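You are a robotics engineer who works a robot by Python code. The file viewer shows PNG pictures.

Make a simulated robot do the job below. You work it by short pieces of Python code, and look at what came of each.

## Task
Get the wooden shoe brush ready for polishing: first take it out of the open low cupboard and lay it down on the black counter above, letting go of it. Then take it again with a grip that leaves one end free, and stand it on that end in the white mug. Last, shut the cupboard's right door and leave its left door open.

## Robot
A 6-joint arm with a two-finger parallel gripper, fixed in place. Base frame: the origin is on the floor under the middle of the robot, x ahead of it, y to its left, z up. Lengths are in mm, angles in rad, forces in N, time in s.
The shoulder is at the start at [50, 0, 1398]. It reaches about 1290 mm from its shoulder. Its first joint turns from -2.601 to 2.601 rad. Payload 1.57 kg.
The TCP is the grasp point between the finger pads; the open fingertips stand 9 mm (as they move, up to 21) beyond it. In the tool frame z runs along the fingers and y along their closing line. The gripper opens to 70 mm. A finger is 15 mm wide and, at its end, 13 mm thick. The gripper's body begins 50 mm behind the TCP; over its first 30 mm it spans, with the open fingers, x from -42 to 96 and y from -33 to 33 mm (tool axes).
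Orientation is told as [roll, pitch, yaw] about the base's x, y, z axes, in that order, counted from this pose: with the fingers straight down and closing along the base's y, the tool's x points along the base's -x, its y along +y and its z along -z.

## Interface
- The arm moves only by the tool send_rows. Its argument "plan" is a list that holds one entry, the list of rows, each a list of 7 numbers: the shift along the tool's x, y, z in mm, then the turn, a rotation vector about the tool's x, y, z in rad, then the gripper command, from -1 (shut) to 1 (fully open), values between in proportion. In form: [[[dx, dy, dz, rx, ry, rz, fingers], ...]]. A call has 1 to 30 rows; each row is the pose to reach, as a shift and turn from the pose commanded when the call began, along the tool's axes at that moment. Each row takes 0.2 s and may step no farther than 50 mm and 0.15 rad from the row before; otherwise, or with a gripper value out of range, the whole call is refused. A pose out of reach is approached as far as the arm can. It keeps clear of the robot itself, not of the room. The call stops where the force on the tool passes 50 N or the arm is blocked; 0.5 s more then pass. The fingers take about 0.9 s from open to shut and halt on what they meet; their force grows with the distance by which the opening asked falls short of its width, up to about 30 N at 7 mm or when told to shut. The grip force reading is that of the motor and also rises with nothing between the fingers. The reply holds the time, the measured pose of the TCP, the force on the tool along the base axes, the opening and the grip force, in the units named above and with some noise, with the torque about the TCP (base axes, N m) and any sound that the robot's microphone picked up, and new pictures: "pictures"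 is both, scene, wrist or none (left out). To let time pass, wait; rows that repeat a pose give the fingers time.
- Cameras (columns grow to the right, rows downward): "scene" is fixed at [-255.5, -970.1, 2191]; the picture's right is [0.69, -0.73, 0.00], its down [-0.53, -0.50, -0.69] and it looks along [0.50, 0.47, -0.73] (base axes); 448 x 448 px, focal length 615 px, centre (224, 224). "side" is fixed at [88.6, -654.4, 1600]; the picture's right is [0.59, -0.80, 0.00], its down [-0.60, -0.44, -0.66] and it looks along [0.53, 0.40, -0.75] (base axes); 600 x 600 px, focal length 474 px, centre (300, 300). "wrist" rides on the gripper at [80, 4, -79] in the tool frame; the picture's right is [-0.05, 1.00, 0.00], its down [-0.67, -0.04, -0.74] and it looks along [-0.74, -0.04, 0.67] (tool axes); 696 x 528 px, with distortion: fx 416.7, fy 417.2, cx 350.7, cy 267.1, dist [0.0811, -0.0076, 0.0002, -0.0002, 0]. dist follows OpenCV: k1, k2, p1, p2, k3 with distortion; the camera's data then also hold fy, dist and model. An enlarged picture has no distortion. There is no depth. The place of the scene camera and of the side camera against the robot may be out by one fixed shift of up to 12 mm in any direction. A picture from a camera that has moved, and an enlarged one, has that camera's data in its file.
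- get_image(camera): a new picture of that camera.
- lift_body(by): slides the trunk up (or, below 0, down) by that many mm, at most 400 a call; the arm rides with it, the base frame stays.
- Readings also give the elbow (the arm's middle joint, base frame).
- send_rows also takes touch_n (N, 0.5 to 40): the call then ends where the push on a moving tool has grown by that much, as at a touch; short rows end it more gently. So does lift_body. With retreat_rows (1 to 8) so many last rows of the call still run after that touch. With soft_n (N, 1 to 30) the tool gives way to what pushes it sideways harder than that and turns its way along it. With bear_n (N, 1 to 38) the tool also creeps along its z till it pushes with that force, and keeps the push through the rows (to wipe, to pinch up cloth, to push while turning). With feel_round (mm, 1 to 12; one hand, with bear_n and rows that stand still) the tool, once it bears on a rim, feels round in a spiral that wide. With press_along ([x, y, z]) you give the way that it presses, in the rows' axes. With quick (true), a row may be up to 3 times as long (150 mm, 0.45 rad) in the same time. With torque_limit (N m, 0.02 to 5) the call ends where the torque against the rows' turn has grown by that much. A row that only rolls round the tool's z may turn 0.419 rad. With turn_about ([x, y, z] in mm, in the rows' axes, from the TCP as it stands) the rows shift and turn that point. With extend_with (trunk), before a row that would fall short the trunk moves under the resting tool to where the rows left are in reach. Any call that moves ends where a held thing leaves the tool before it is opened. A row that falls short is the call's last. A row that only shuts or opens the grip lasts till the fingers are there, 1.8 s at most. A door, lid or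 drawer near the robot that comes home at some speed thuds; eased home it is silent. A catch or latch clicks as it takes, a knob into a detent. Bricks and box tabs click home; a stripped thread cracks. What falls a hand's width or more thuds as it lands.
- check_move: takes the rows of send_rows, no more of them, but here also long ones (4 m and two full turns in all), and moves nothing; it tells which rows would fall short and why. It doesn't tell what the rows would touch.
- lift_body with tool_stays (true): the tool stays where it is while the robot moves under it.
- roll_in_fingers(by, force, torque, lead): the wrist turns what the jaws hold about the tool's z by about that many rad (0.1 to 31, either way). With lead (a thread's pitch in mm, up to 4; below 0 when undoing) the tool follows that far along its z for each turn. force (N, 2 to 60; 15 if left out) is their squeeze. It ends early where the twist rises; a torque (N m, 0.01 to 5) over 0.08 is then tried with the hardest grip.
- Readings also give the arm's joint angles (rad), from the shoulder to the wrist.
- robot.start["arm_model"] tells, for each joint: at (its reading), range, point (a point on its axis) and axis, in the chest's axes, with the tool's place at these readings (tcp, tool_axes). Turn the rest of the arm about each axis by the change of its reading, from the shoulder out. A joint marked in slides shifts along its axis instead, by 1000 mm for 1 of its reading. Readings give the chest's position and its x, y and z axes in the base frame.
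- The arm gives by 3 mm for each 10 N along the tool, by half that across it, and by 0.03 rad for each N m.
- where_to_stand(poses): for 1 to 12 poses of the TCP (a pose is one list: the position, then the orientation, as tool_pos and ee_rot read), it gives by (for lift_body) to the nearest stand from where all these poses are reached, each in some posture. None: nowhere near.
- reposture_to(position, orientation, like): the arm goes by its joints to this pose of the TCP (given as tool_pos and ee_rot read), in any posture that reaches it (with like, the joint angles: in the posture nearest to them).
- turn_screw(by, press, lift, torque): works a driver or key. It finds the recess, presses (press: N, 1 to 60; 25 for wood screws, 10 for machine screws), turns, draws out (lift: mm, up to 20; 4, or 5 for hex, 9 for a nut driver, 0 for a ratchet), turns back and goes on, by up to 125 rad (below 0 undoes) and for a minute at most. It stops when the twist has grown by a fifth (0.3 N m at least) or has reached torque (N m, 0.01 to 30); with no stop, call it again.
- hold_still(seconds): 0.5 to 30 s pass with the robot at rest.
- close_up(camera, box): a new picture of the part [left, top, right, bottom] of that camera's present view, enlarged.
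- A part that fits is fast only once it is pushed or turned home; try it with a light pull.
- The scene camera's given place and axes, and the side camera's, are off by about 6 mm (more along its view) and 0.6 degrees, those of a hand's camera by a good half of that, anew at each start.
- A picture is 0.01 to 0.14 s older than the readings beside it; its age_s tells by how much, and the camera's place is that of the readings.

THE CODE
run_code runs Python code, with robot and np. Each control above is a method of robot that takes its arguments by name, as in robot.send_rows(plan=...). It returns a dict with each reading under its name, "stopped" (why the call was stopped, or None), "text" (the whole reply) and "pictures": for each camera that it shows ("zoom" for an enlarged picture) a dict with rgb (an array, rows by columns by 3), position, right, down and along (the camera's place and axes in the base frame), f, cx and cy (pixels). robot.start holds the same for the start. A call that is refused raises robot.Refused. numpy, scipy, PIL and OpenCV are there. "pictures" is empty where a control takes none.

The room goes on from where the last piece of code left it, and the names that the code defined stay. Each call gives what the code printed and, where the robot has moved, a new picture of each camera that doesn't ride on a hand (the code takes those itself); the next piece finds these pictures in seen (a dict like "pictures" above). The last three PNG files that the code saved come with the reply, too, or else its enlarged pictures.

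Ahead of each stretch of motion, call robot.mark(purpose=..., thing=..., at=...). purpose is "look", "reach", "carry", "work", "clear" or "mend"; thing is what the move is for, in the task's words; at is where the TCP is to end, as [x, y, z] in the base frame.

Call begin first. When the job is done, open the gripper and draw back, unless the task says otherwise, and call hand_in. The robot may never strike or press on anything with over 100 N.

Request:
begin()

```text
The code runs in /workdir/runs/start0.
time_s: 0.0
tool_pos: [721.5, -132.1, 1212.0]
ee_rot: [0.0, 0.001, 0.0]
wrist_force: [0.0, -0.3, -0.7]
moment: [-0.01, -0.01, -0.03]
width: 69.3
gripper_force: 0.0
joint angles: [0.194, 0.0, 0.112, 0.094, 0.0, -1.571, -0.194]
elbow: [624.7, -115.0, 1399.0]
trunk travel left (down, up): [-893.0, 77.0]
chest position: [-0.4, -0.3, 1398.8]
chest axes: [[1.0, -0.0002, -0.0001], [0.0002, 1.0, 0.0], [0.0001, 0.0, 1.0]]
at 0 s; pictures: scene, side
```

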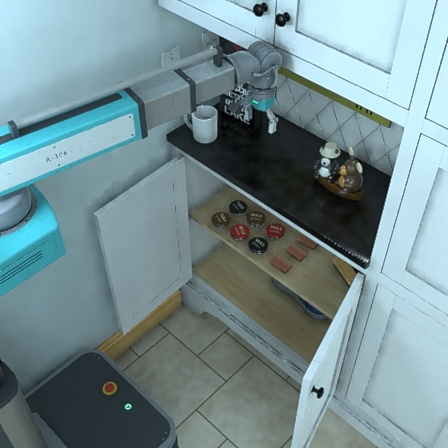

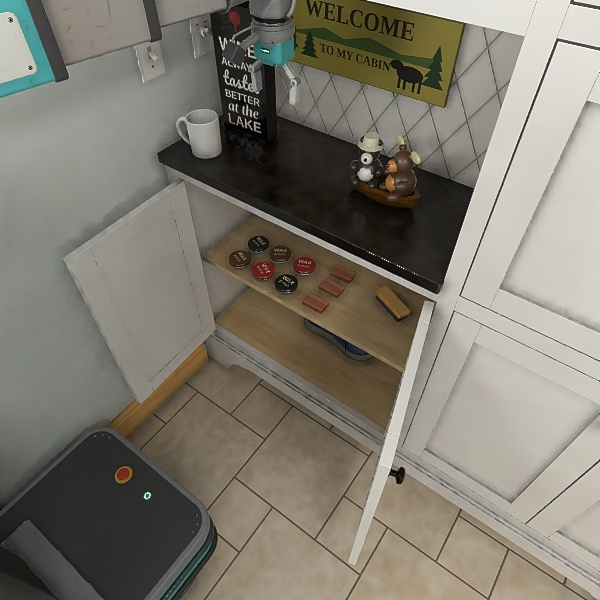

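```python
import json, os
from PIL import Image
s=robot.start
print({k:(v if k not in('pictures',) else list(v.keys())) for k,v in s.items()})
for k,p in s['pictures'].items():
    print(k,{a:b for a,b in p.items() if a!='rgb'})
def save(p,name):
    Image.fromarray(np.asarray(p['rgb']).astype(np.uint8)).save(name)
z1=robot.close_up(camera='side',box=[340,250,450,360])['pictures']['zoom']; save(z1,'z1.png')
print({a:b for a,b in z1.items() if a!='rgb'}, z1['rgb'].shape)
z2=robot.close_up(camera='scene',box=[290,220,380,310])['pictures']['zoom']; save(z2,'z2.png')
w0=robot.get_image(camera='wrist')['pictures']['wrist']; save(w0,'w0.png')
print({a:b for a,b in w0.items() if a!='rgb'})
```

```text
{'stopped': None, 'text': 'time_s: 0.0\ntool_pos: [721.5, -132.1, 1212.0]\nee_rot: [0.0, 0.001, 0.0]\nwrist_force: [0.0, -0.3, -0.7]\nmoment: [-0.01, -0.01, -0.03]\nwidth: 69.3\ngripper_force: 0.0\njoint angles: [0.194, 0.0, 0.112, 0.094, 0.0, -1.571, -0.194]\nelbow: [624.7, -115.0, 1399.0]\ntrunk travel left (down, up): [-893.0, 77.0]\nchest position: [-0.4, -0.3, 1398.8]\nchest axes: [[1.0, -0.0002, -0.0001], [0.0002, 1.0, 0.0], [0.0001, 0.0, 1.0]]', 'time_s': 0.0, 'tool_pos': [721.5, -132.1, 1212.0], 'ee_rot': [0.0, 0.001, 0.0], 'wrist_force': [0.0, -0.3, -0.7], 'moment': [-0.01, -0.01, -0.03], 'width': 69.3, 'gripper_force': 0.0, 'joint angles': [0.194, 0.0, 0.112, 0.094, 0.0, -1.571, -0.194], 'elbow': [624.7, -115.0, 1399.0], 'trunk travel left (down, up)': [-893.0, 77.0], 'chest position': [-0.4, -0.3, 1398.8], 'chest axes': [[1.0, -0.0002, -0.0001], [0.0002, 1.0, 0.0], [0.0001, 0.0, 1.0]], 'pictures': ['scene', 'wrist', 'side'], 'arm_model': {'at': [0.19321, 0.0, 0.111, 0.09425, 0.0, -1.5708, -0.19303], 'range': [[-2.56563, 2.56563], [0.0, 0.0], [0.0, 0.31416], [0.0, 0.31416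], [-2.86234, 2.86234], [-2.00713, 2.00713], [-3.00197, 3.00197]], 'point': [[49.9, 0.0, -109.8], [49.8, 0.0, 0.2], [512.1, -90.5, 0.2], [624.3, -112.4, 0.2], [624.3, -112.4, 0.2], [722.4, -131.6, 0.2], [722.4, -131.6, -64.8]], 'axis': [[0.0001, 0.0, -1.0], [0.0, 0.0, 0.0], [0.9814, -0.192, 0.0001], [0.9814, -0.192, 0.0001], [0.9814, -0.192, 0.0001], [-0.192, -0.9814, 0.0], [0.0001, -0.0001, -1.0]], 'slides': [False, False, True, True, False, False, False], 'tcp': [722.4, -131.6, -185.9], 'tool_axes': [[-1.0, 0.0002, -0.0001], [0.0002, 1.0, -0.0001], [0.0001, -0.0001, -1.0]]}}
scene {'position': array([-255.5, -970.1, 2191. ]), 'right': array([ 0.686 , -0.7276,  0.    ]), 'down': array([-0.5281, -0.4979, -0.6879]), 'along': array([ 0.5005,  0.4719, -0.7258]), 'f': 615.4, 'cx': 224.0, 'cy': 224.0, 'age_s': 0.096}
wrist {'position': array([ 643. , -126.2, 1290.1]), 'right': array([ 0.053 ,  0.9986, -0.0017]), 'down': array([ 0.6665, -0.0342,  0.7447]), 'along': array([ 0.7436, -0.0405, -0.6674]), 'f': 416.7, 'cx': 350.7, 'cy': 267.1, 'fy': 417.2, 'dist': array([ 0.0811, -0.0076,  0.0002, -0.0002,  0.    ]), 'model': 'radial', 'age_s': 0.108}
side {'position': array([  88.6, -654.4, 1600. ]), 'right': array([ 0.5943, -0.8043,  0.    ]), 'down': array([-0.6008, -0.4439, -0.6648]), 'along': array([ 0.5347,  0.3951, -0.747 ]), 'f': 473.8, 'cx': 300.0, 'cy': 300.0, 'age_s': 0.121}
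{'position': array([  88.6, -654.4, 1600. ]), 'right': array([ 0.5943, -0.8043,  0.    ]), 'down': array([-0.6008, -0.4439, -0.6648]), 'along': array([ 0.5347,  0.3951, -0.747 ]), 'f': 2584.5, 'cx': -218.2, 'cy': 272.7, 'age_s': 0.121} (600, 600, 3)
{'position': array([ 643. , -126.2, 1290.1]), 'right': array([ 0.053 ,  0.9986, -0.0017]), 'down': array([ 0.6665, -0.0342,  0.7447]), 'along': array([ 0.7436, -0.0405, -0.6674]), 'f': 416.7, 'cx': 350.7, 'cy': 267.1, 'fy': 417.2, 'dist': array([ 0.0811, -0.0076,  0.0002, -0.0002,  0.    ]), 'model': 'radial', 'age_s': 0.108}
at 0 s; pictures: z1.png, z2.png, w0.png
```

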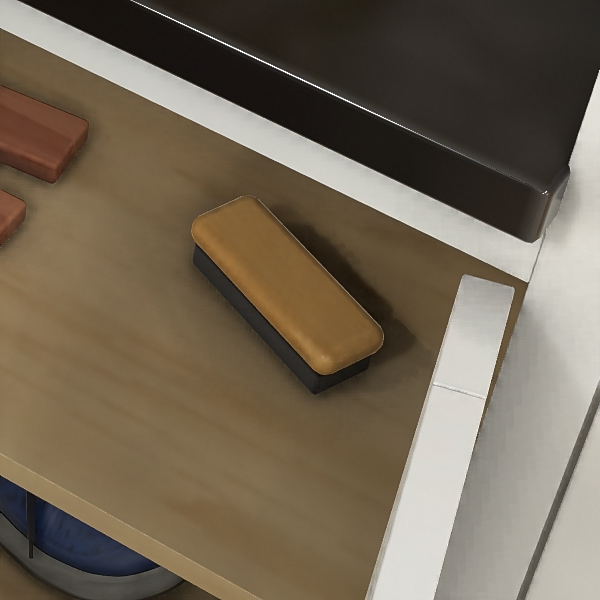

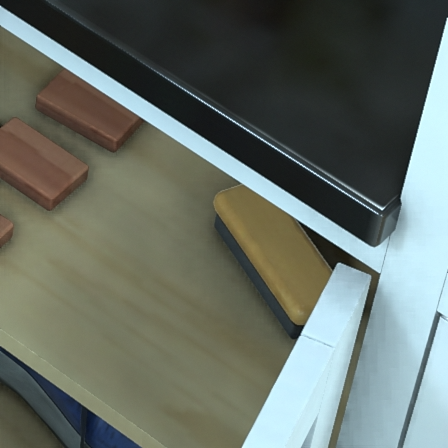

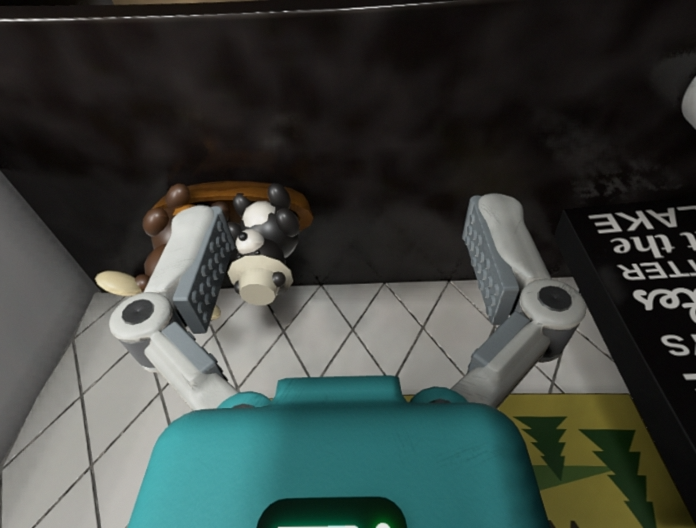

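```python
def zoom(cam,box,name=None):
    z=robot.close_up(camera=cam,box=box)['pictures']['zoom']
    if name: save(z,name)
    return z
zA=zoom('side',[140,0,340,200],'zA.png')
zB=zoom('scene',[150,20,310,180],'zB.png')
zC=zoom('side',[300,240,600,600],'zC.png')
for z in (zA,zB,zC): print(z['f'],z['cx'],z['cy'],z['rgb'].shape)
print(robot.check_move(plan=[[[0,0,30,0,0,0,1],[0,0,60,0,0,0,1],[0,0,100,0,0,0,1],[0,0,200,0,0,0,1]]]))
```

```text
1421.5 480.0 900.0 (600, 600, 3)
1723.2 207.2 571.2 (448, 448, 3)
789.7 100.0 100.0 (600, 600, 3)
{'stopped': None, 'text': "would fall short: row 1, 2, 3, 4 (row 1: the arm can't take that pose from this posture; short by 30.0 mm and 0.0 rad; the last pose is in reach with the trunk moved by -200.0 mm; with extend_with the robot looks for a place from which the rows are in reach)", 'would fall short': "row 1, 2, 3, 4 (row 1: the arm can't take that pose from this posture; short by 30.0 mm and 0.0 rad; the last pose is in reach with the trunk moved by -200.0 mm; with extend_with the robot looks for a place from which the rows are in reach)", 'pictures': {}}
at 0 s; pictures: scene, side, zA.png, zB.png, zC.png
```

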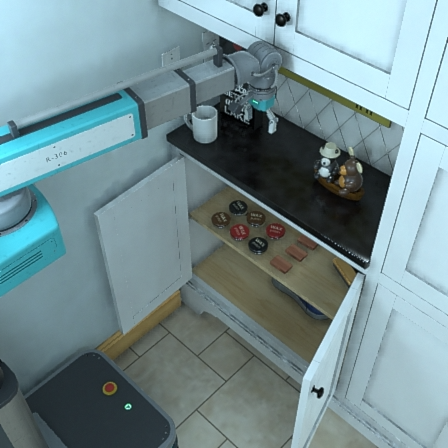

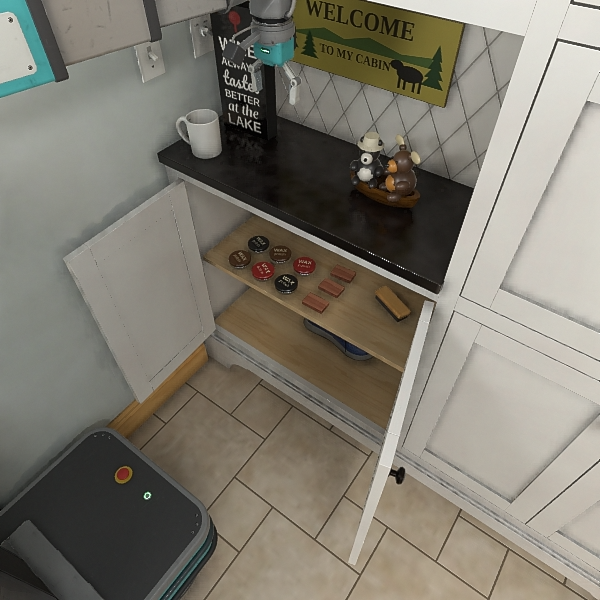

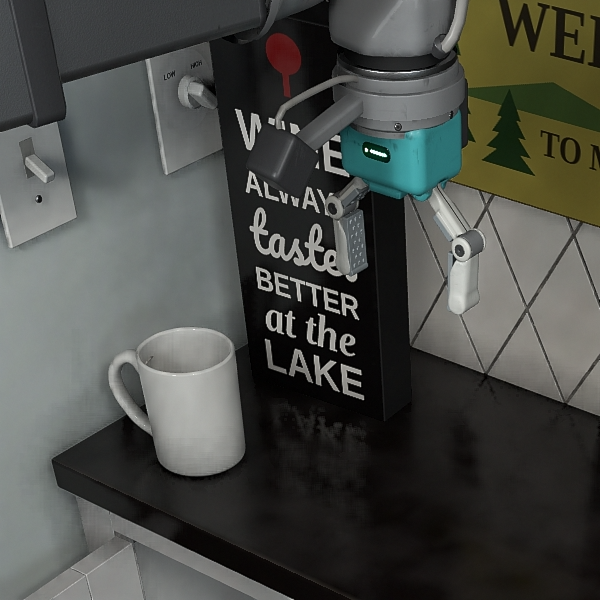

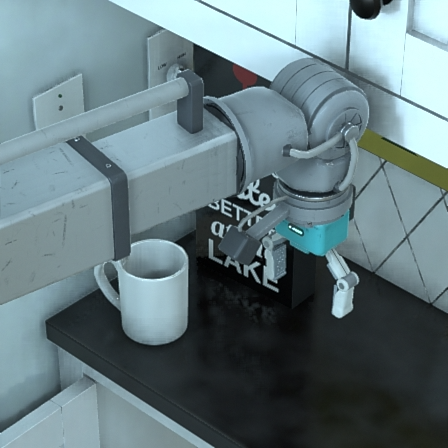

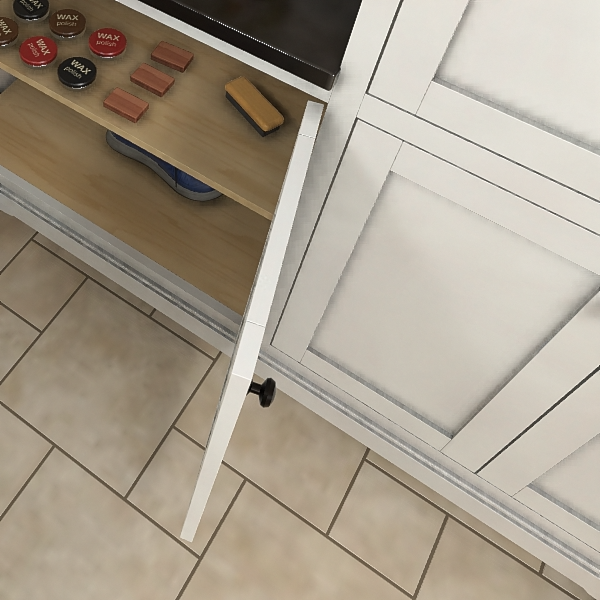

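```python
import cv2, time
t0=time.time()
# mosaics
def mosaic(cam,N,size,n):
    step=N/n
    out=np.zeros((size*n,size*n,3),np.uint8)
    for i in range(n):
        for j in range(n):
            z=zoom(cam,[j*step,i*step,(j+1)*step,(i+1)*step])
            out[i*size:(i+1)*size,j*size:(j+1)*size]=z['rgb']
            if i==0 and j==0: print(z['f'],z['cx'],z['cy'])
    return out
Mside=mosaic('side',600,600,5)
Mscene=mosaic('scene',448,448,7)
print(time.time()-t0)
Image.fromarray(Mside).save('Mside.jpg',quality=95); Image.fromarray(Mscene).save('Mscene.jpg',quality=95)
Image.fromarray(cv2.resize(Mside,(1200,1200),interpolation=cv2.INTER_AREA)).save('a.png')
Image.fromarray(cv2.resize(Mscene,(1344,1344),interpolation=cv2.INTER_AREA)).save('b.png')
```

```text
2369.1 1500.0 1500.0
4308.0 1568.0 1568.0
31.263441562652588
at 0 s; pictures: a.png, b.png
```

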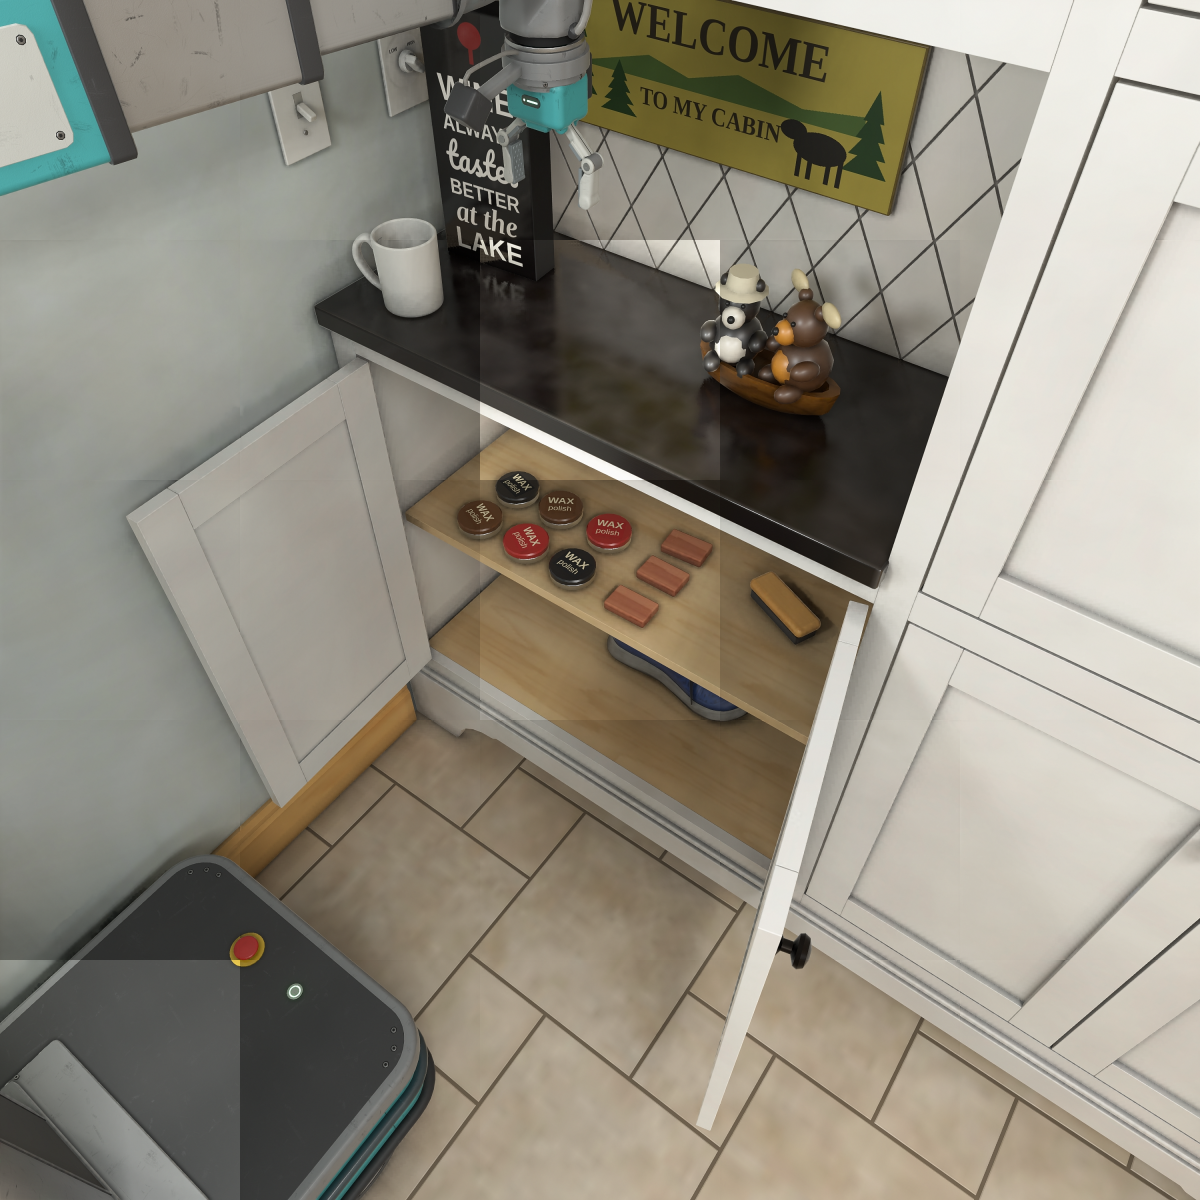

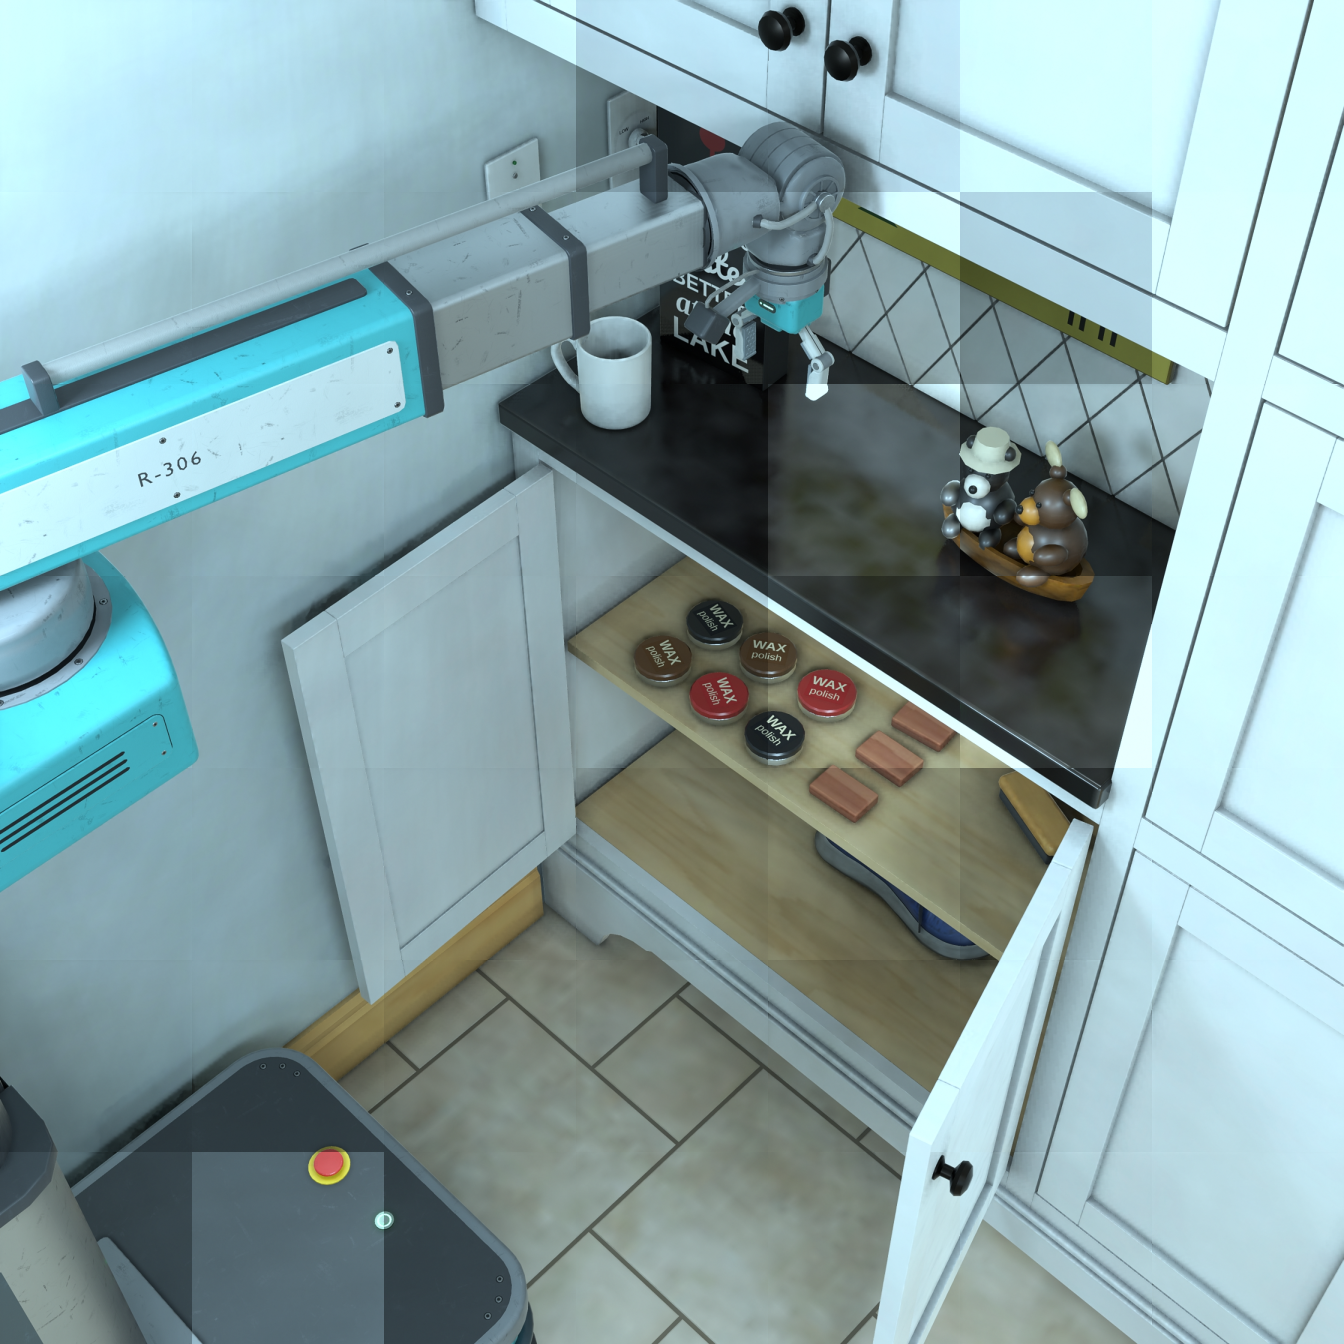

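```python
from scipy.spatial.transform import Rotation as Rot
from scipy.optimize import least_squares
np.set_printoptions(precision=3,suppress=True,linewidth=160)
def camR(p): 
    M=np.array([p['right'],p['down'],p['along']],float); U,_,Vt=np.linalg.svd(M); return U@Vt
class Cam:
    def __init__(s,p):
        s.R=camR(p); s.C=np.array(p['position'],float); s.fx=p['f']; s.fy=p.get('fy',p['f']); s.cx=p['cx']; s.cy=p['cy']; s.d=np.array(p.get('dist',np.zeros(5)),float)
    def adj(s,dr,dt):
        import copy; c=copy.copy(s); c.R=s.R@Rot.from_rotvec(dr).as_matrix().T; c.C=s.C+dt; return c
    def K(s): return np.array([[s.fx,0,s.cx],[0,s.fy,s.cy],[0,0,1.]])
    def proj(s,P):
        P=np.atleast_2d(np.array(P,float)); q=(P-s.C)@s.R.T; x=q[:,0]/q[:,2]; y=q[:,1]/q[:,2]
        k1,k2,p1,p2,k3=s.d; r2=x*x+y*y; g=1+k1*r2+k2*r2**2+k3*r2**3
        xd=x*g+2*p1*x*y+p2*(r2+2*x*x); yd=y*g+p1*(r2+2*y*y)+2*p2*x*y
        o=np.c_[s.fx*xd+s.cx,s.fy*yd+s.cy]; return o[0] if len(o)==1 else o
    def ray(s,uv):
        n=cv2.undistortPointsIter(np.array([[uv]],float),s.K(),s.d,None,None,(3,50,1e-10))[0,0] if hasattr(cv2,'undistortPointsIter') else cv2.undistortPoints(np.array([[uv]],float),s.K(),s.d)[0,0]
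        d=s.R.T@np.array([n[0],n[1],1]); return d/np.linalg.norm(d)
    def hit(s,uv,val,ax=2):
        d=s.ray(uv); return s.C+d*(val-s.C[ax])/d[ax]
def tri(obs):
    A=np.zeros((3,3)); b=np.zeros(3)
    for c,uv in obs:
        d=c.ray(uv); M=np.eye(3)-np.outer(d,d); A+=M; b+=M@c.C
    P=np.linalg.solve(A,b); return P,[float(np.round(np.linalg.norm(c.proj(P)-uv),2)) for c,uv in obs]
side0=Cam(s['pictures']['side']); scene0=Cam(s['pictures']['scene']); wr0=Cam(w0)
pts={
'cntFL_top':((315,307),(499,403)),'cntFL_bot':((318,322),(500,421)),
'Ld_top':((127,516),(282,639)),'Ld_bot':((281,807),(372,1004)),
'shelfFL':((405,513),(568,642)),
'f1':((393,785),(509,998)),'f2':((462,828),(594,1068)),'f3':((530,877),(679,1142)),'f4':((584,813),(762,1069)),'f5':((520,767),(679,995)),'f6':((470,955),(590,1231)),'f7':((545,1017),(680,1319)),'f8':((331,846),(417,1070)),
'led':((294.5,991.5),(384,1220.5)),'s1':((191,872),(263,1066)),'s3':((219,875),(297,1073)),'s4':((394,1030),(500,1279)),'s6':((386,1065),(488,1316)),
'a1':((21,40),(390,351)),'a2':((60.5,135),(397,405)),'nose':((731,320),(972.5,489.5)),'sign':((888,214),(1168,383)),
'Rd_h1':((850,601),(1073,819)),'Rd_h2':((868,606),(1093,825)),'Rd_f1':((757,930),(910,1133)),'Rd_f2':((782,937),(932,1142)),
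't1':((921,591),(1143,815)),'t2':((909,621),(1135,848)),'t3':((1114,83),(1263,399)),'piv':((594,161),(826,357)),
'blk1':((643,627),(856,823)),'blk2':((675,595),(900,786)),'blk3':((700,565),(936,750)),
}
tiles=[]
def crop(M,c,r=40,k=3):
    T=np.array([[1/k,0,c[0]-r+0.5/k-0.5],[0,1/k,c[1]-r+0.5/k-0.5]])
    o=cv2.warpAffine(M,T,(2*r*k,2*r*k),flags=cv2.INTER_CUBIC|cv2.WARP_INVERSE_MAP)
    cv2.drawMarker(o,(r*k,r*k),(255,0,0),cv2.MARKER_CROSS,14,1); return o
for n,(a,b) in pts.items():
    P,e=tri([(side0,np.array(a)/2),(scene0,np.array(b)/3)]); print(n,P.round(0),e)
    t=np.hstack([crop(Mside,np.array(a)*2.5,25),crop(Mscene,np.array(b)*7/3,25)]); cv2.putText(t,n,(2,12),0,0.45,(255,0,255),1); tiles.append(t)
while len(tiles)%4: tiles.append(np.zeros_like(tiles[0]))
Image.fromarray(np.vstack([np.hstack(tiles[i:i+4]) for i in range(0,len(tiles),4)])).save('a.png')
```

```text
cntFL_top [ 685.  173. 1023.] [6.75, 5.07]
cntFL_bot [ 674.  160. 1014.] [6.52, 4.89]
Ld_top [355.  98. 986.] [3.12, 2.16]
Ld_bot [336.  40. 495.] [3.61, 2.9]
shelfFL [608.  -1. 858.] [5.08, 3.87]
f1 [451. -50. 479.] [4.91, 4.01]
f2 [528. -86. 285.] [5.96, 5.12]
f3 [ 617. -135.   41.] [5.49, 4.94]
f4 [ 877.  -56. -186.] [5.01, 4.77]
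f5 [ 604. -151.  423.] [6.69, 5.64]
f6 [ 443. -152.   75.] [5.32, 4.67]
f7 [ 464. -284.  -20.] [4.78, 4.23]
f8 [386.  59. 284.] [4.21, 3.57]
led [ 200. -116.  403.] [4.9, 3.87]
s1 [214.  80. 466.] [3.05, 2.42]
s3 [232.  44. 471.] [3.25, 2.57]
s4 [ 250. -230.  352.] [5.43, 4.34]
s6 [ 216. -248.  345.] [5.34, 4.24]
a1 [ 330. -151. 1448.] [11.14, 5.22]
a2 [ 327. -156. 1407.] [9.88, 4.81]
nose [ 932. -232. 1015.] [7.56, 5.8]
sign [1132. -311. 1077.] [7.83, 6.12]
Rd_h1 [ 907. -442.  706.] [2.94, 2.39]
Rd_h2 [ 913. -463.  707.] [2.48, 2.01]
Rd_f1 [ 455. -567.  776.] [5.36, 3.73]
Rd_f2 [ 460. -588.  780.] [4.81, 3.34]
t1 [ 888. -521.  795.] [2.76, 2.16]
t2 [ 903. -517.  725.] [2.52, 2.02]
t3 [ 813. -541. 1360.] [8.63, 5.14]
piv [ 731. -194. 1256.] [9.93, 6.57]
blk1 [1329.  122. -156.] [3.12, 3.09]
blk2 [1195.  -35.  184.] [3.87, 3.65]
blk3 [1184.  -91.  314.] [4.25, 3.93]
at 0 s; pictures: a.png
```

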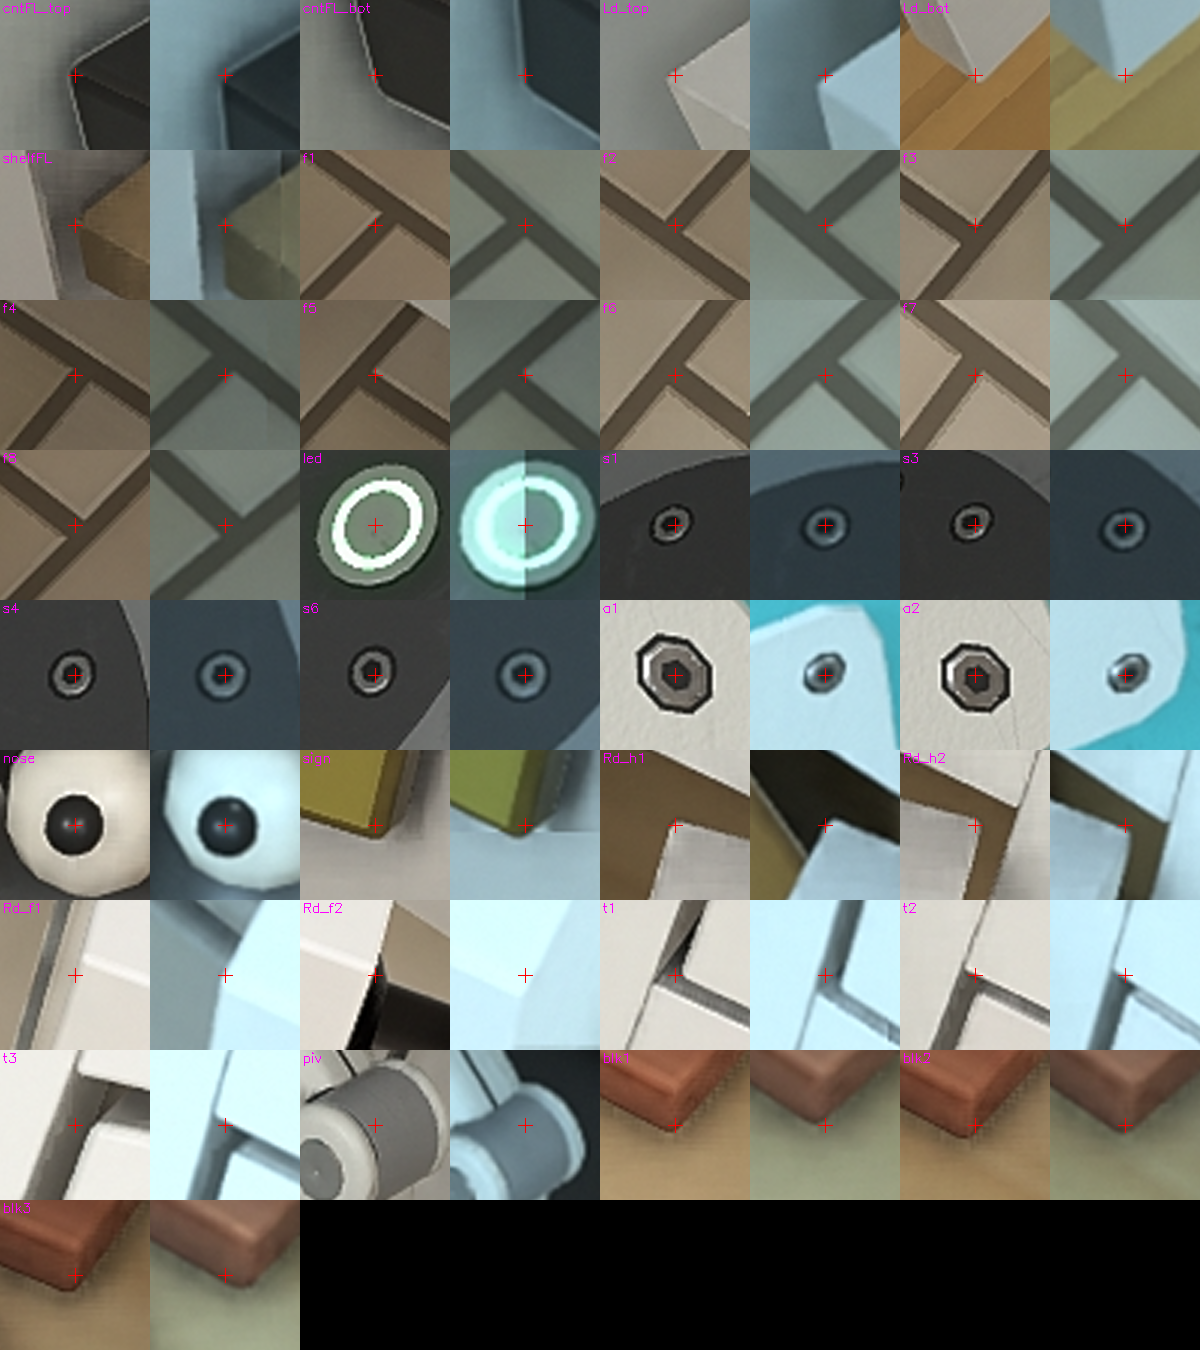

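```python
off={'cntFL_top':((-4,1),(-3,8)),'cntFL_bot':((9,19),(1,11)),'Ld_top':((-8,7),(-7,13)),'Ld_bot':((2,5),(-5,7)),'shelfFL':((4,-3),(-3,-3)),
'f1':((25,-15),(2,-9)),'f2':((-11,12),(-19,7)),'f3':((4,17),(1,20)),'f4':((16,-9),(10,-21)),'f5':((-20,-1),(-23,0)),'f6':((-10,-10),(-8,-14)),'f7':((9,-20),(15,-19)),'f8':((11,12),(18,11)),
'led':((3,0),(4,0)),'s1':((-4,0),(0,2)),'s3':((-3,-2),(0,3)),'s4':((-3,0),(-2,0)),'s6':((-3,-2),(-1,0)),'a1':((0,0),(-1,-2)),'a2':((0,3),(3,-2)),'nose':((-1,0),(2,1)),'sign':((8,13),(-4,11)),
'Rd_h1':((-4,-5),(4,-8)),'Rd_h2':((6,-3),(6,5)),'Rd_f1':((7,-17),(-3,-17)),'t1':((8,-1),(14,10)),'t2':((-10,-7),(-10,-5)),'t3':((3,-55),(-9,-13)),'blk1':((0,6),(-3,-2)),'blk2':((-7,13),(-1,7)),'blk3':((-3,16),(18,13))}
obs={n:{'side':np.array(pts[n][0])/2+(np.array(o[0])+1.5)/15,'scene':np.array(pts[n][1])/3+(np.array(o[1])+1.5)/21} for n,o in off.items()}
def lines(M,k,tile,minlen):
    g=cv2.cvtColor(M,cv2.COLOR_RGB2GRAY); L=cv2.createLineSegmentDetector(0,0.5).detect(g)[0].reshape(-1,4)
    d=L[:,2:]-L[:,:2]; ln=np.hypot(*d.T); keep=(ln>minlen)&(abs(d[:,0])>3)&(abs(d[:,1])>3)
    return (L[keep]+0.5)/k
Ls={'side':lines(Mside,5,600,200),'scene':lines(Mscene,7,448,200)}
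cams0={'side':side0,'scene':scene0}
for k in Ls:
    c=cams0[k]; N=np.array([np.cross(c.ray(l[:2]),c.ray(l[2:])) for l in Ls[k]]); w=np.linalg.norm(N,axis=1); N/=w[:,None]
    r=np.zeros(3)
    for th in (0.06,0.03,0.015,0.008,0.004,0.003):
        A=Rot.from_rotvec(r).as_matrix(); D=N@A; ax=abs(D).argmin(1); ok=abs(D).min(1)<th
        f=lambda r:(N[ok]@Rot.from_rotvec(r).as_matrix())[np.arange(ok.sum()),ax[ok]]*w[ok]/w.mean()
        r=least_squares(f,r,loss='soft_l1',f_scale=0.001).x
    print(k,len(N),ok.sum(),np.bincount(ax[ok]),np.degrees(r),f(r).std())
zw=zoom('wrist',[0,130,400,430],'a.png'); print({a:b for a,b in zw.items() if a!='rgb'},zw['rgb'].shape)
zw2=zoom('wrist',[330,170,696,448],'b.png'); print({a:b for a,b in zw2.items() if a!='rgb'},zw2['rgb'].shape)
Image.fromarray(np.hstack([cv2.resize(Mside[0:600,1050:1650],(900,900),interpolation=cv2.INTER_CUBIC),cv2.resize(Mscene[400:1000,1500:2100],(900,900),interpolation=cv2.INTER_CUBIC)])).save('c.png')
```

```text
side 158 120 [27 65 28] [ 0.266 -0.267  0.359] 0.0007733591168033326
scene 150 99 [25 49 25] [-0.219 -0.126 -0.782] 0.0008204813460704625
{'position': array([ 643. , -126.2, 1290.1]), 'right': array([ 0.053,  0.999, -0.002]), 'down': array([ 0.666, -0.034,  0.745]), 'along': array([ 0.744, -0.041, -0.667]), 'f': 736.5, 'cx': 599.7, 'cy': 239.7, 'age_s': 0.108} (524, 696, 3)
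{'position': array([ 643. , -126.2, 1290.1]), 'right': array([ 0.053,  0.999, -0.002]), 'down': array([ 0.666, -0.034,  0.745]), 'along': array([ 0.744, -0.041, -0.667]), 'f': 794.6, 'cx': 53.5, 'cy': 184.0, 'age_s': 0.108} (524, 696, 3)
at 0 s; pictures: a.png, b.png, c.png
```

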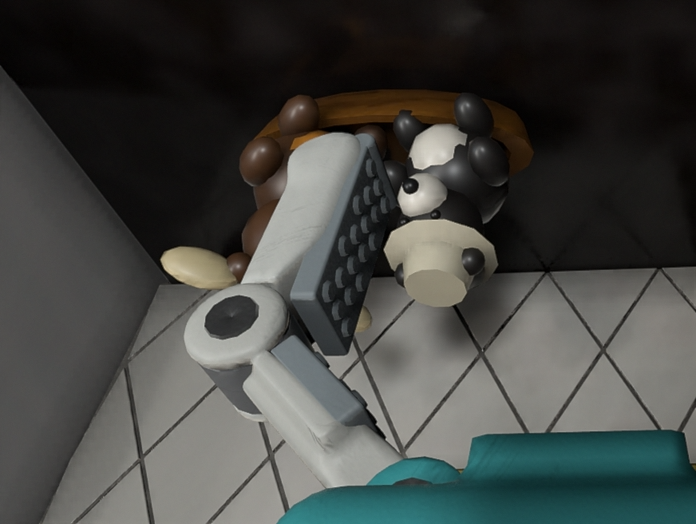

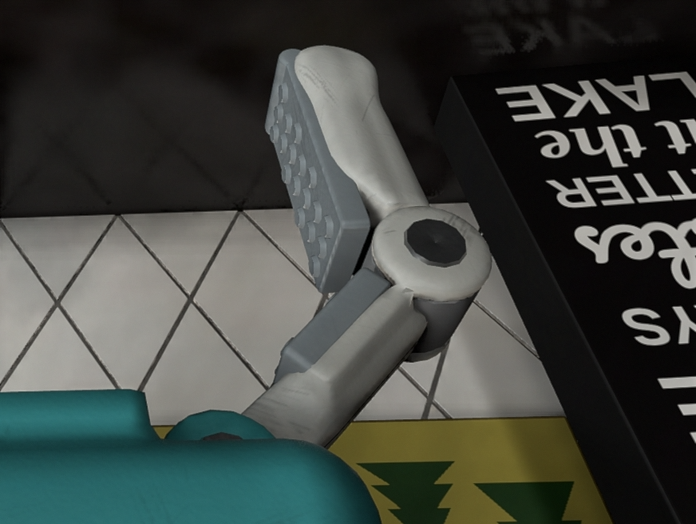

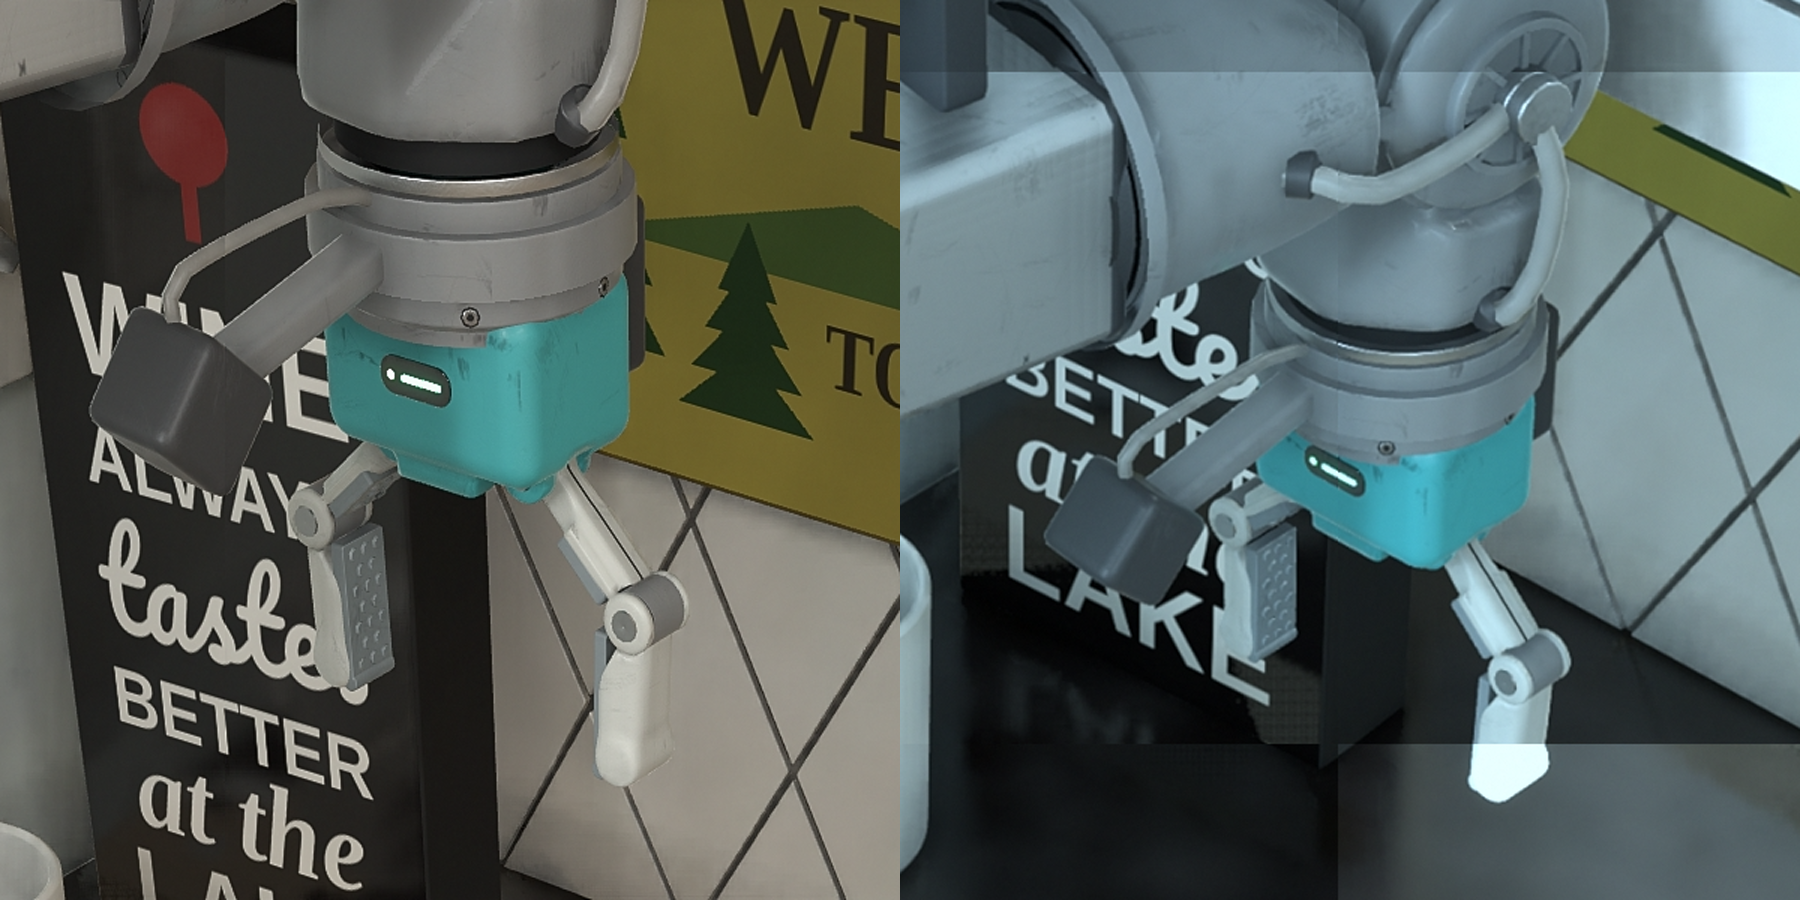

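```python
def z2o(z,uv,c0):
    c=Cam(z); d=c.ray(np.array(uv,float)+0.5); return c0.proj(c0.C+d*1000)
cs=lambda u,v:np.array([1050+(u+.5)/1.5,(v+.5)/1.5])/5
cc=lambda u,v:np.array([1500+(u+.5-900)/1.5,400+(v+.5)/1.5])/7
obs['pivL']={'side':cs(307,521),'scene':cc(1224,522),'w0':z2o(zw2,(436,242),wr0)}
obs['pivR']={'side':cs(623,626),'scene':cc(1505,681),'w0':z2o(zw,(231,316),wr0)}
obs['nose']['w0']=z2o(zw,(410,185),wr0)
obs['hat']={'side':np.array([744,272])/2,'scene':np.array([992.5,437.5])/3,'w0':z2o(zw,(435,287),wr0)}
obs['wine']={'side':np.array([537,281])/2,'scene':cc(1320,768),'w0':z2o(zw2,(451,75),wr0)}
obs['hs1']={'side':cs(470,317),'scene':cc(1386,448)}
obs['hled']={'side':cs(390,373),'scene':cc(1312,461)}
cams0['w0']=wr0
def BA(obs,yawprior=0.3,verbose=True):
    cn=list(cams0); pn=list(obs)
    X0=np.array([tri([(cams0[c],uv) for c,uv in obs[n].items()])[0] for n in pn])
    for i,n in enumerate(pn):
        if n[0]=='f' and n[1].isdigit(): X0[i]=side0.hit(obs[n]['side'],0)
    LN={}
    for k,r in (('side',[0.266,-0.267,0.359]),('scene',[-0.219,-0.126,-0.782])):
        c=cams0[k]; N=np.array([np.cross(c.ray(l[:2]),c.ray(l[2:])) for l in Ls[k]]); w=np.linalg.norm(N,axis=1); N/=w[:,None]
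        D=N@Rot.from_rotvec(np.radians(r)).as_matrix(); ax=abs(D).argmin(1); ok=abs(D).min(1)<0.003
        LN[k]=(N[ok],ax[ok],w[ok]/w.mean())
    def unpack(x):
        cs_={c:cams0[c].adj(x[6*i:6*i+3],x[6*i+3:6*i+6]) for i,c in enumerate(cn)}; k=6*len(cn)
        return cs_,x[k:k+3],x[k+3],x[k+4:].reshape(-1,3)
    def f(x):
        C,sh,yaw,X=unpack(x); r=[]
        for i,c in enumerate(cn):
            if c[0]=='w': r+=list(x[6*i:6*i+3]/0.005)+list(x[6*i+3:6*i+6]/2.5)
            else: r+=list(x[6*i:6*i+3]/0.009)+list((x[6*i+3:6*i+6]-sh)/6)
        r+=list(sh/6)+[yaw/np.radians(yawprior)]
        Ry=Rot.from_rotvec([0,0,yaw]).as_matrix()
        for k,(N,ax,w) in LN.items():
            i=cn.index(k); Nn=N@Rot.from_rotvec(x[6*i:6*i+3]).as_matrix().T@Ry
            r+=list(Nn[np.arange(len(ax)),ax]*w/0.001)
        for n,P in zip(pn,X):
            for c,uv in obs[n].items(): r+=list((C[c].proj(P)-uv)/(0.7 if c[0]=='w' else 0.2))
            if n[0]=='f' and n[1].isdigit(): r.append(P[2]/1)
        L,R_=X[pn.index('pivL')],X[pn.index('pivR')]
        r+=[((L[1]+R_[1])/2+132.0)/0.7,(L[0]-R_[0])/0.7,(L[2]-R_[2])/0.7,(L[0]-(721.8-9.5))/2]
        return np.array(r)
    x0=np.r_[np.zeros(6*len(cn)+4),X0.ravel()]
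    so=least_squares(f,x0,x_scale='jac'); so=least_squares(f,so.x,x_scale='jac',loss='soft_l1')
    C,sh,yaw,X=unpack(so.x)
    sd=np.sqrt(np.diag(np.linalg.inv(so.jac.T@so.jac)))[6*len(cn)+4:].reshape(-1,3)
    if verbose:
        for i,c in enumerate(cn): print(c,np.degrees(so.x[6*i:6*i+3]),so.x[6*i+3:6*i+6])
        print('yaw',np.degrees(yaw))
        for n,P,d in zip(pn,X,sd): print(n,P.round(1),d.round(1),[round(float(np.linalg.norm(C[c].proj(P)-uv)),2) for c,uv in obs[n].items()])
    return C,dict(zip(pn,X))
C,X=BA(obs)
```

```text
side [-0.264  0.266 -0.21 ] [ -1.574   3.159 -12.156]
scene [0.216 0.128 0.924] [ -6.962   3.584 -10.852]
w0 [ 0.012  0.135 -0.037] [-2.66   0.009  1.019]
yaw 0.14579137678149978
cntFL_top [752.7 294.9 914.7] [4.3 4.4 4.1] [0.02, 0.03]
cntFL_bot [753.8 296.  887.9] [4.5 4.6 4.4] [0.05, 0.06]
Ld_top [395.3 233.5 849.6] [3.6 3.9 3.9] [0.03, 0.04]
Ld_bot [396.1 214.4 209.4] [4.2 6.1 9.9] [0.11, 0.14]
shelfFL [806.6 266.9 523.5] [ 8.2  9.5 12. ] [0.07, 0.08]
f1 [608.5 210.6   0. ] [3.7 2.2 1. ] [0.13, 0.15]
f2 [607.8  46.1   0. ] [3.5 2.2 1. ] [0.03, 0.03]
f3 [ 608.8 -118.4   -0. ] [3.4 2.2 1. ] [0.02, 0.02]
f4 [ 773.4 -118.1   -0. ] [3.4 2.2 1. ] [0.03, 0.03]
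f5 [772.2  46.6  -0. ] [3.5 2.2 1. ] [0.04, 0.04]
f6 [ 444.5 -118.2   -0. ] [3.5 2.4 1. ] [0.09, 0.11]
f7 [ 444.6 -283.4    0. ] [3.5 2.5 1. ] [0.12, 0.14]
f8 [443.6 209.6   0. ] [3.7 2.4 1. ] [0.06, 0.06]
led [205.5 -52.8 270.1] [3.5 3.4 6.4] [0.04, 0.05]
s1 [231.8 204.3 268.3] [3.7 4.4 6.7] [0.01, 0.01]
s3 [253.5 166.3 270. ] [3.7 4.4 7. ] [0.04, 0.05]
s4 [ 248.9 -195.8  269.7] [3.5 3.  6.3] [0.02, 0.02]
s6 [ 211.9 -217.9  270.3] [3.5 2.9 5.9] [0.02, 0.03]
a1 [ 338.3 -107.7 1416. ] [3.1 2.1 2.9] [0.0, 0.0]
a2 [ 338.1 -107.8 1369.6] [3.1 2.1 2.9] [0.01, 0.01]
nose [ 892.2 -235.6 1023. ] [3.1 1.2 2.7] [0.06, 0.04, 0.2]
sign [1076.3 -317.  1088.9] [4.4 2.1 3.1] [0.06, 0.08]
Rd_h1 [ 764.3 -477.1  848.3] [4.4 2.2 4.7] [0.01, 0.01]
Rd_h2 [ 768.1 -496.7  850. ] [4.3 2.2 4.5] [0.07, 0.09]
Rd_f1 [ 399.3 -576.5  863.2] [4.  2.6 5.2] [0.17, 0.54]
t1 [ 769.4 -540.9  900.6] [4.  2.2 3.9] [0.0, 0.0]
t2 [ 771.2 -537.7  852.3] [4.1 2.2 4.2] [0.06, 0.08]
t3 [ 770.5 -537.6 1366. ] [3.3 2.1 2.9] [0.04, 0.07]
blk1 [ 837.5 -180.6  520. ] [12.8  8.3 18.7] [0.01, 0.02]
blk2 [ 903.7 -190.3  534.9] [10.4  6.1 13.9] [0.02, 0.02]
blk3 [ 978.6 -187.8  533.1] [ 9.4  5.1 11.6] [0.0, 0.0]
pivL [ 714.4  -86.5 1235.4] [2.6 0.8 2.7] [0.06, 0.15, 0.04]
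pivR [ 714.5 -177.5 1235.3] [2.6 0.8 2.6] [0.06, 0.12, 0.04]
hat [ 928.8 -225.3 1059.3] [3.2 1.2 2.7] [0.09, 0.05, 0.36]
wine [965.7  96.6 920.7] [4.8 3.4 4.1] [0.12, 0.16, 0.02]
hs1 [ 695.4 -153.1 1299.5] [3.2 1.7 2.9] [0.03, 0.04]
hled [ 698.7 -127.7 1281.8] [3.2 1.8 2.9] [0.01, 0.01]
at 0 s; pictures: none, as the robot has not moved
```

```python
SD,SC=C['side'],C['scene']
def z1o(u,v): return np.array([340+(u+.5)*110/600,250+(v+.5)*110/600])
def z2o_(u,v): return np.array([290+(u+.5)*90/448,220+(v+.5)*90/448])
print('bristle near corner',tri([(SD,z1o(316,394)),(SC,z2o_(293,338))]))
print('bristle left corner',tri([(SD,z1o(193,262)),(SC,z2o_(215,228))]))
for zz in (515,525,535):
    print(zz,[SD.hit(z1o(*p),zz).round(0) for p in ((193,262),(316,394),(369,367))])
    print('   top',[SD.hit(z1o(*p),zz+34).round(0) for p in ((188,219),(252,191),(389,338),(322,372))])
print('shelf front edge',[SD.hit(np.array(p)/2,525).round(0) for p in ((405,513),(600,623),(806,737))])
print('counter front top',[SD.hit(np.array(p)/2,920).round(0) for p in ((315,307),(881,571))], 'back',[SD.hit(np.array(p)/2,920).round(0) for p in ((602,248),(901,359),(948,377))])
print('rail bottom',[SD.hit(z1o(*p),770,0).round(0) for p in ((0,28),(528,283))],[SC.hit(z2o_(*p),770,0).round(0) for p in ((0,20),(381,274))])
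print('rail corner',tri([(SD,z1o(528,283)),(SC,z2o_(381,274))]))
print('upper cab bottom',[SC.hit(np.array(p)/3,770,0).round(0) for p in ((476,15),(1212,381))],SD.hit(np.array((1048,72))/2,770,0))
print('upper cab corner',tri([(SD,np.array((1048,72))/2),(SC,np.array((1212,381))/3)]))
print('knobs',[SC.hit(np.array(p)/3,740,0).round(0) for p in ((775,30),(843,61))])
print('door knob',tri([(SD,np.array((801,950))/2),(SC,np.array((962,1178))/3)]))
zm1=zoom('side',[160,90,240,170],'a.png'); zm2=zoom('scene',[170,95,230,155],'b.png')
zd=zoom('side',[345,410,445,510]); zd2=zoom('scene',[280,345,350,415])
Image.fromarray(np.hstack([zd['rgb'],cv2.resize(zd2['rgb'],(600,600))])).save('c.png')
```

```text
bristle near corner (array([ 931.155, -379.14 ,  534.315]), [0.11, 0.09])
bristle left corner (array([ 976.781, -279.702,  528.652]), [0.22, 0.19])
515 [array([ 989., -274.,  515.]), array([ 946., -374.,  515.]), array([ 979., -388.,  515.])]
   top [array([ 986., -268.,  549.]), array([1025., -286.,  549.]), array([ 975., -396.,  549.]), array([ 934., -379.,  549.])]
525 [array([ 980., -278.,  525.]), array([ 938., -377.,  525.]), array([ 971., -391.,  525.])]
   top [array([ 977., -272.,  559.]), array([1016., -290.,  559.]), array([ 966., -398.,  559.]), array([ 926., -381.,  559.])]
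535 [array([ 972., -281.,  535.]), array([ 930., -380.,  535.]), array([ 963., -393.,  535.])]
   top [array([ 969., -276.,  569.]), array([1007., -293.,  569.]), array([ 958., -401.,  569.]), array([ 917., -384.,  569.])]
shelf front edge [array([805., 266., 525.]), array([ 804., -126.,  525.]), array([ 807., -463.,  525.])]
counter front top [array([748., 288., 920.]), array([ 751., -501.,  920.])] back [array([1088.,   79.,  920.]), array([1089., -369.,  920.]), array([1088., -429.,  920.])]
rail bottom [array([ 770., -263.,  853.]), array([ 770., -500.,  853.])] [array([ 770., -227.,  856.]), array([ 770., -501.,  853.])]
rail corner (array([ 772.697, -499.919,  850.211]), [0.13, 0.1])
upper cab bottom [array([ 770.,  298., 1359.]), array([ 770., -498., 1360.])] [ 770.    -499.019 1360.24 ]
upper cab corner (array([ 768.521, -499.22 , 1360.794]), [0.11, 0.07])
knobs [array([ 740.,  -96., 1496.]), array([ 740., -164., 1495.])]
door knob (array([ 448.951, -605.972,  759.069]), [0.01, 0.01])
at 0 s; pictures: a.png, b.png, c.png
```

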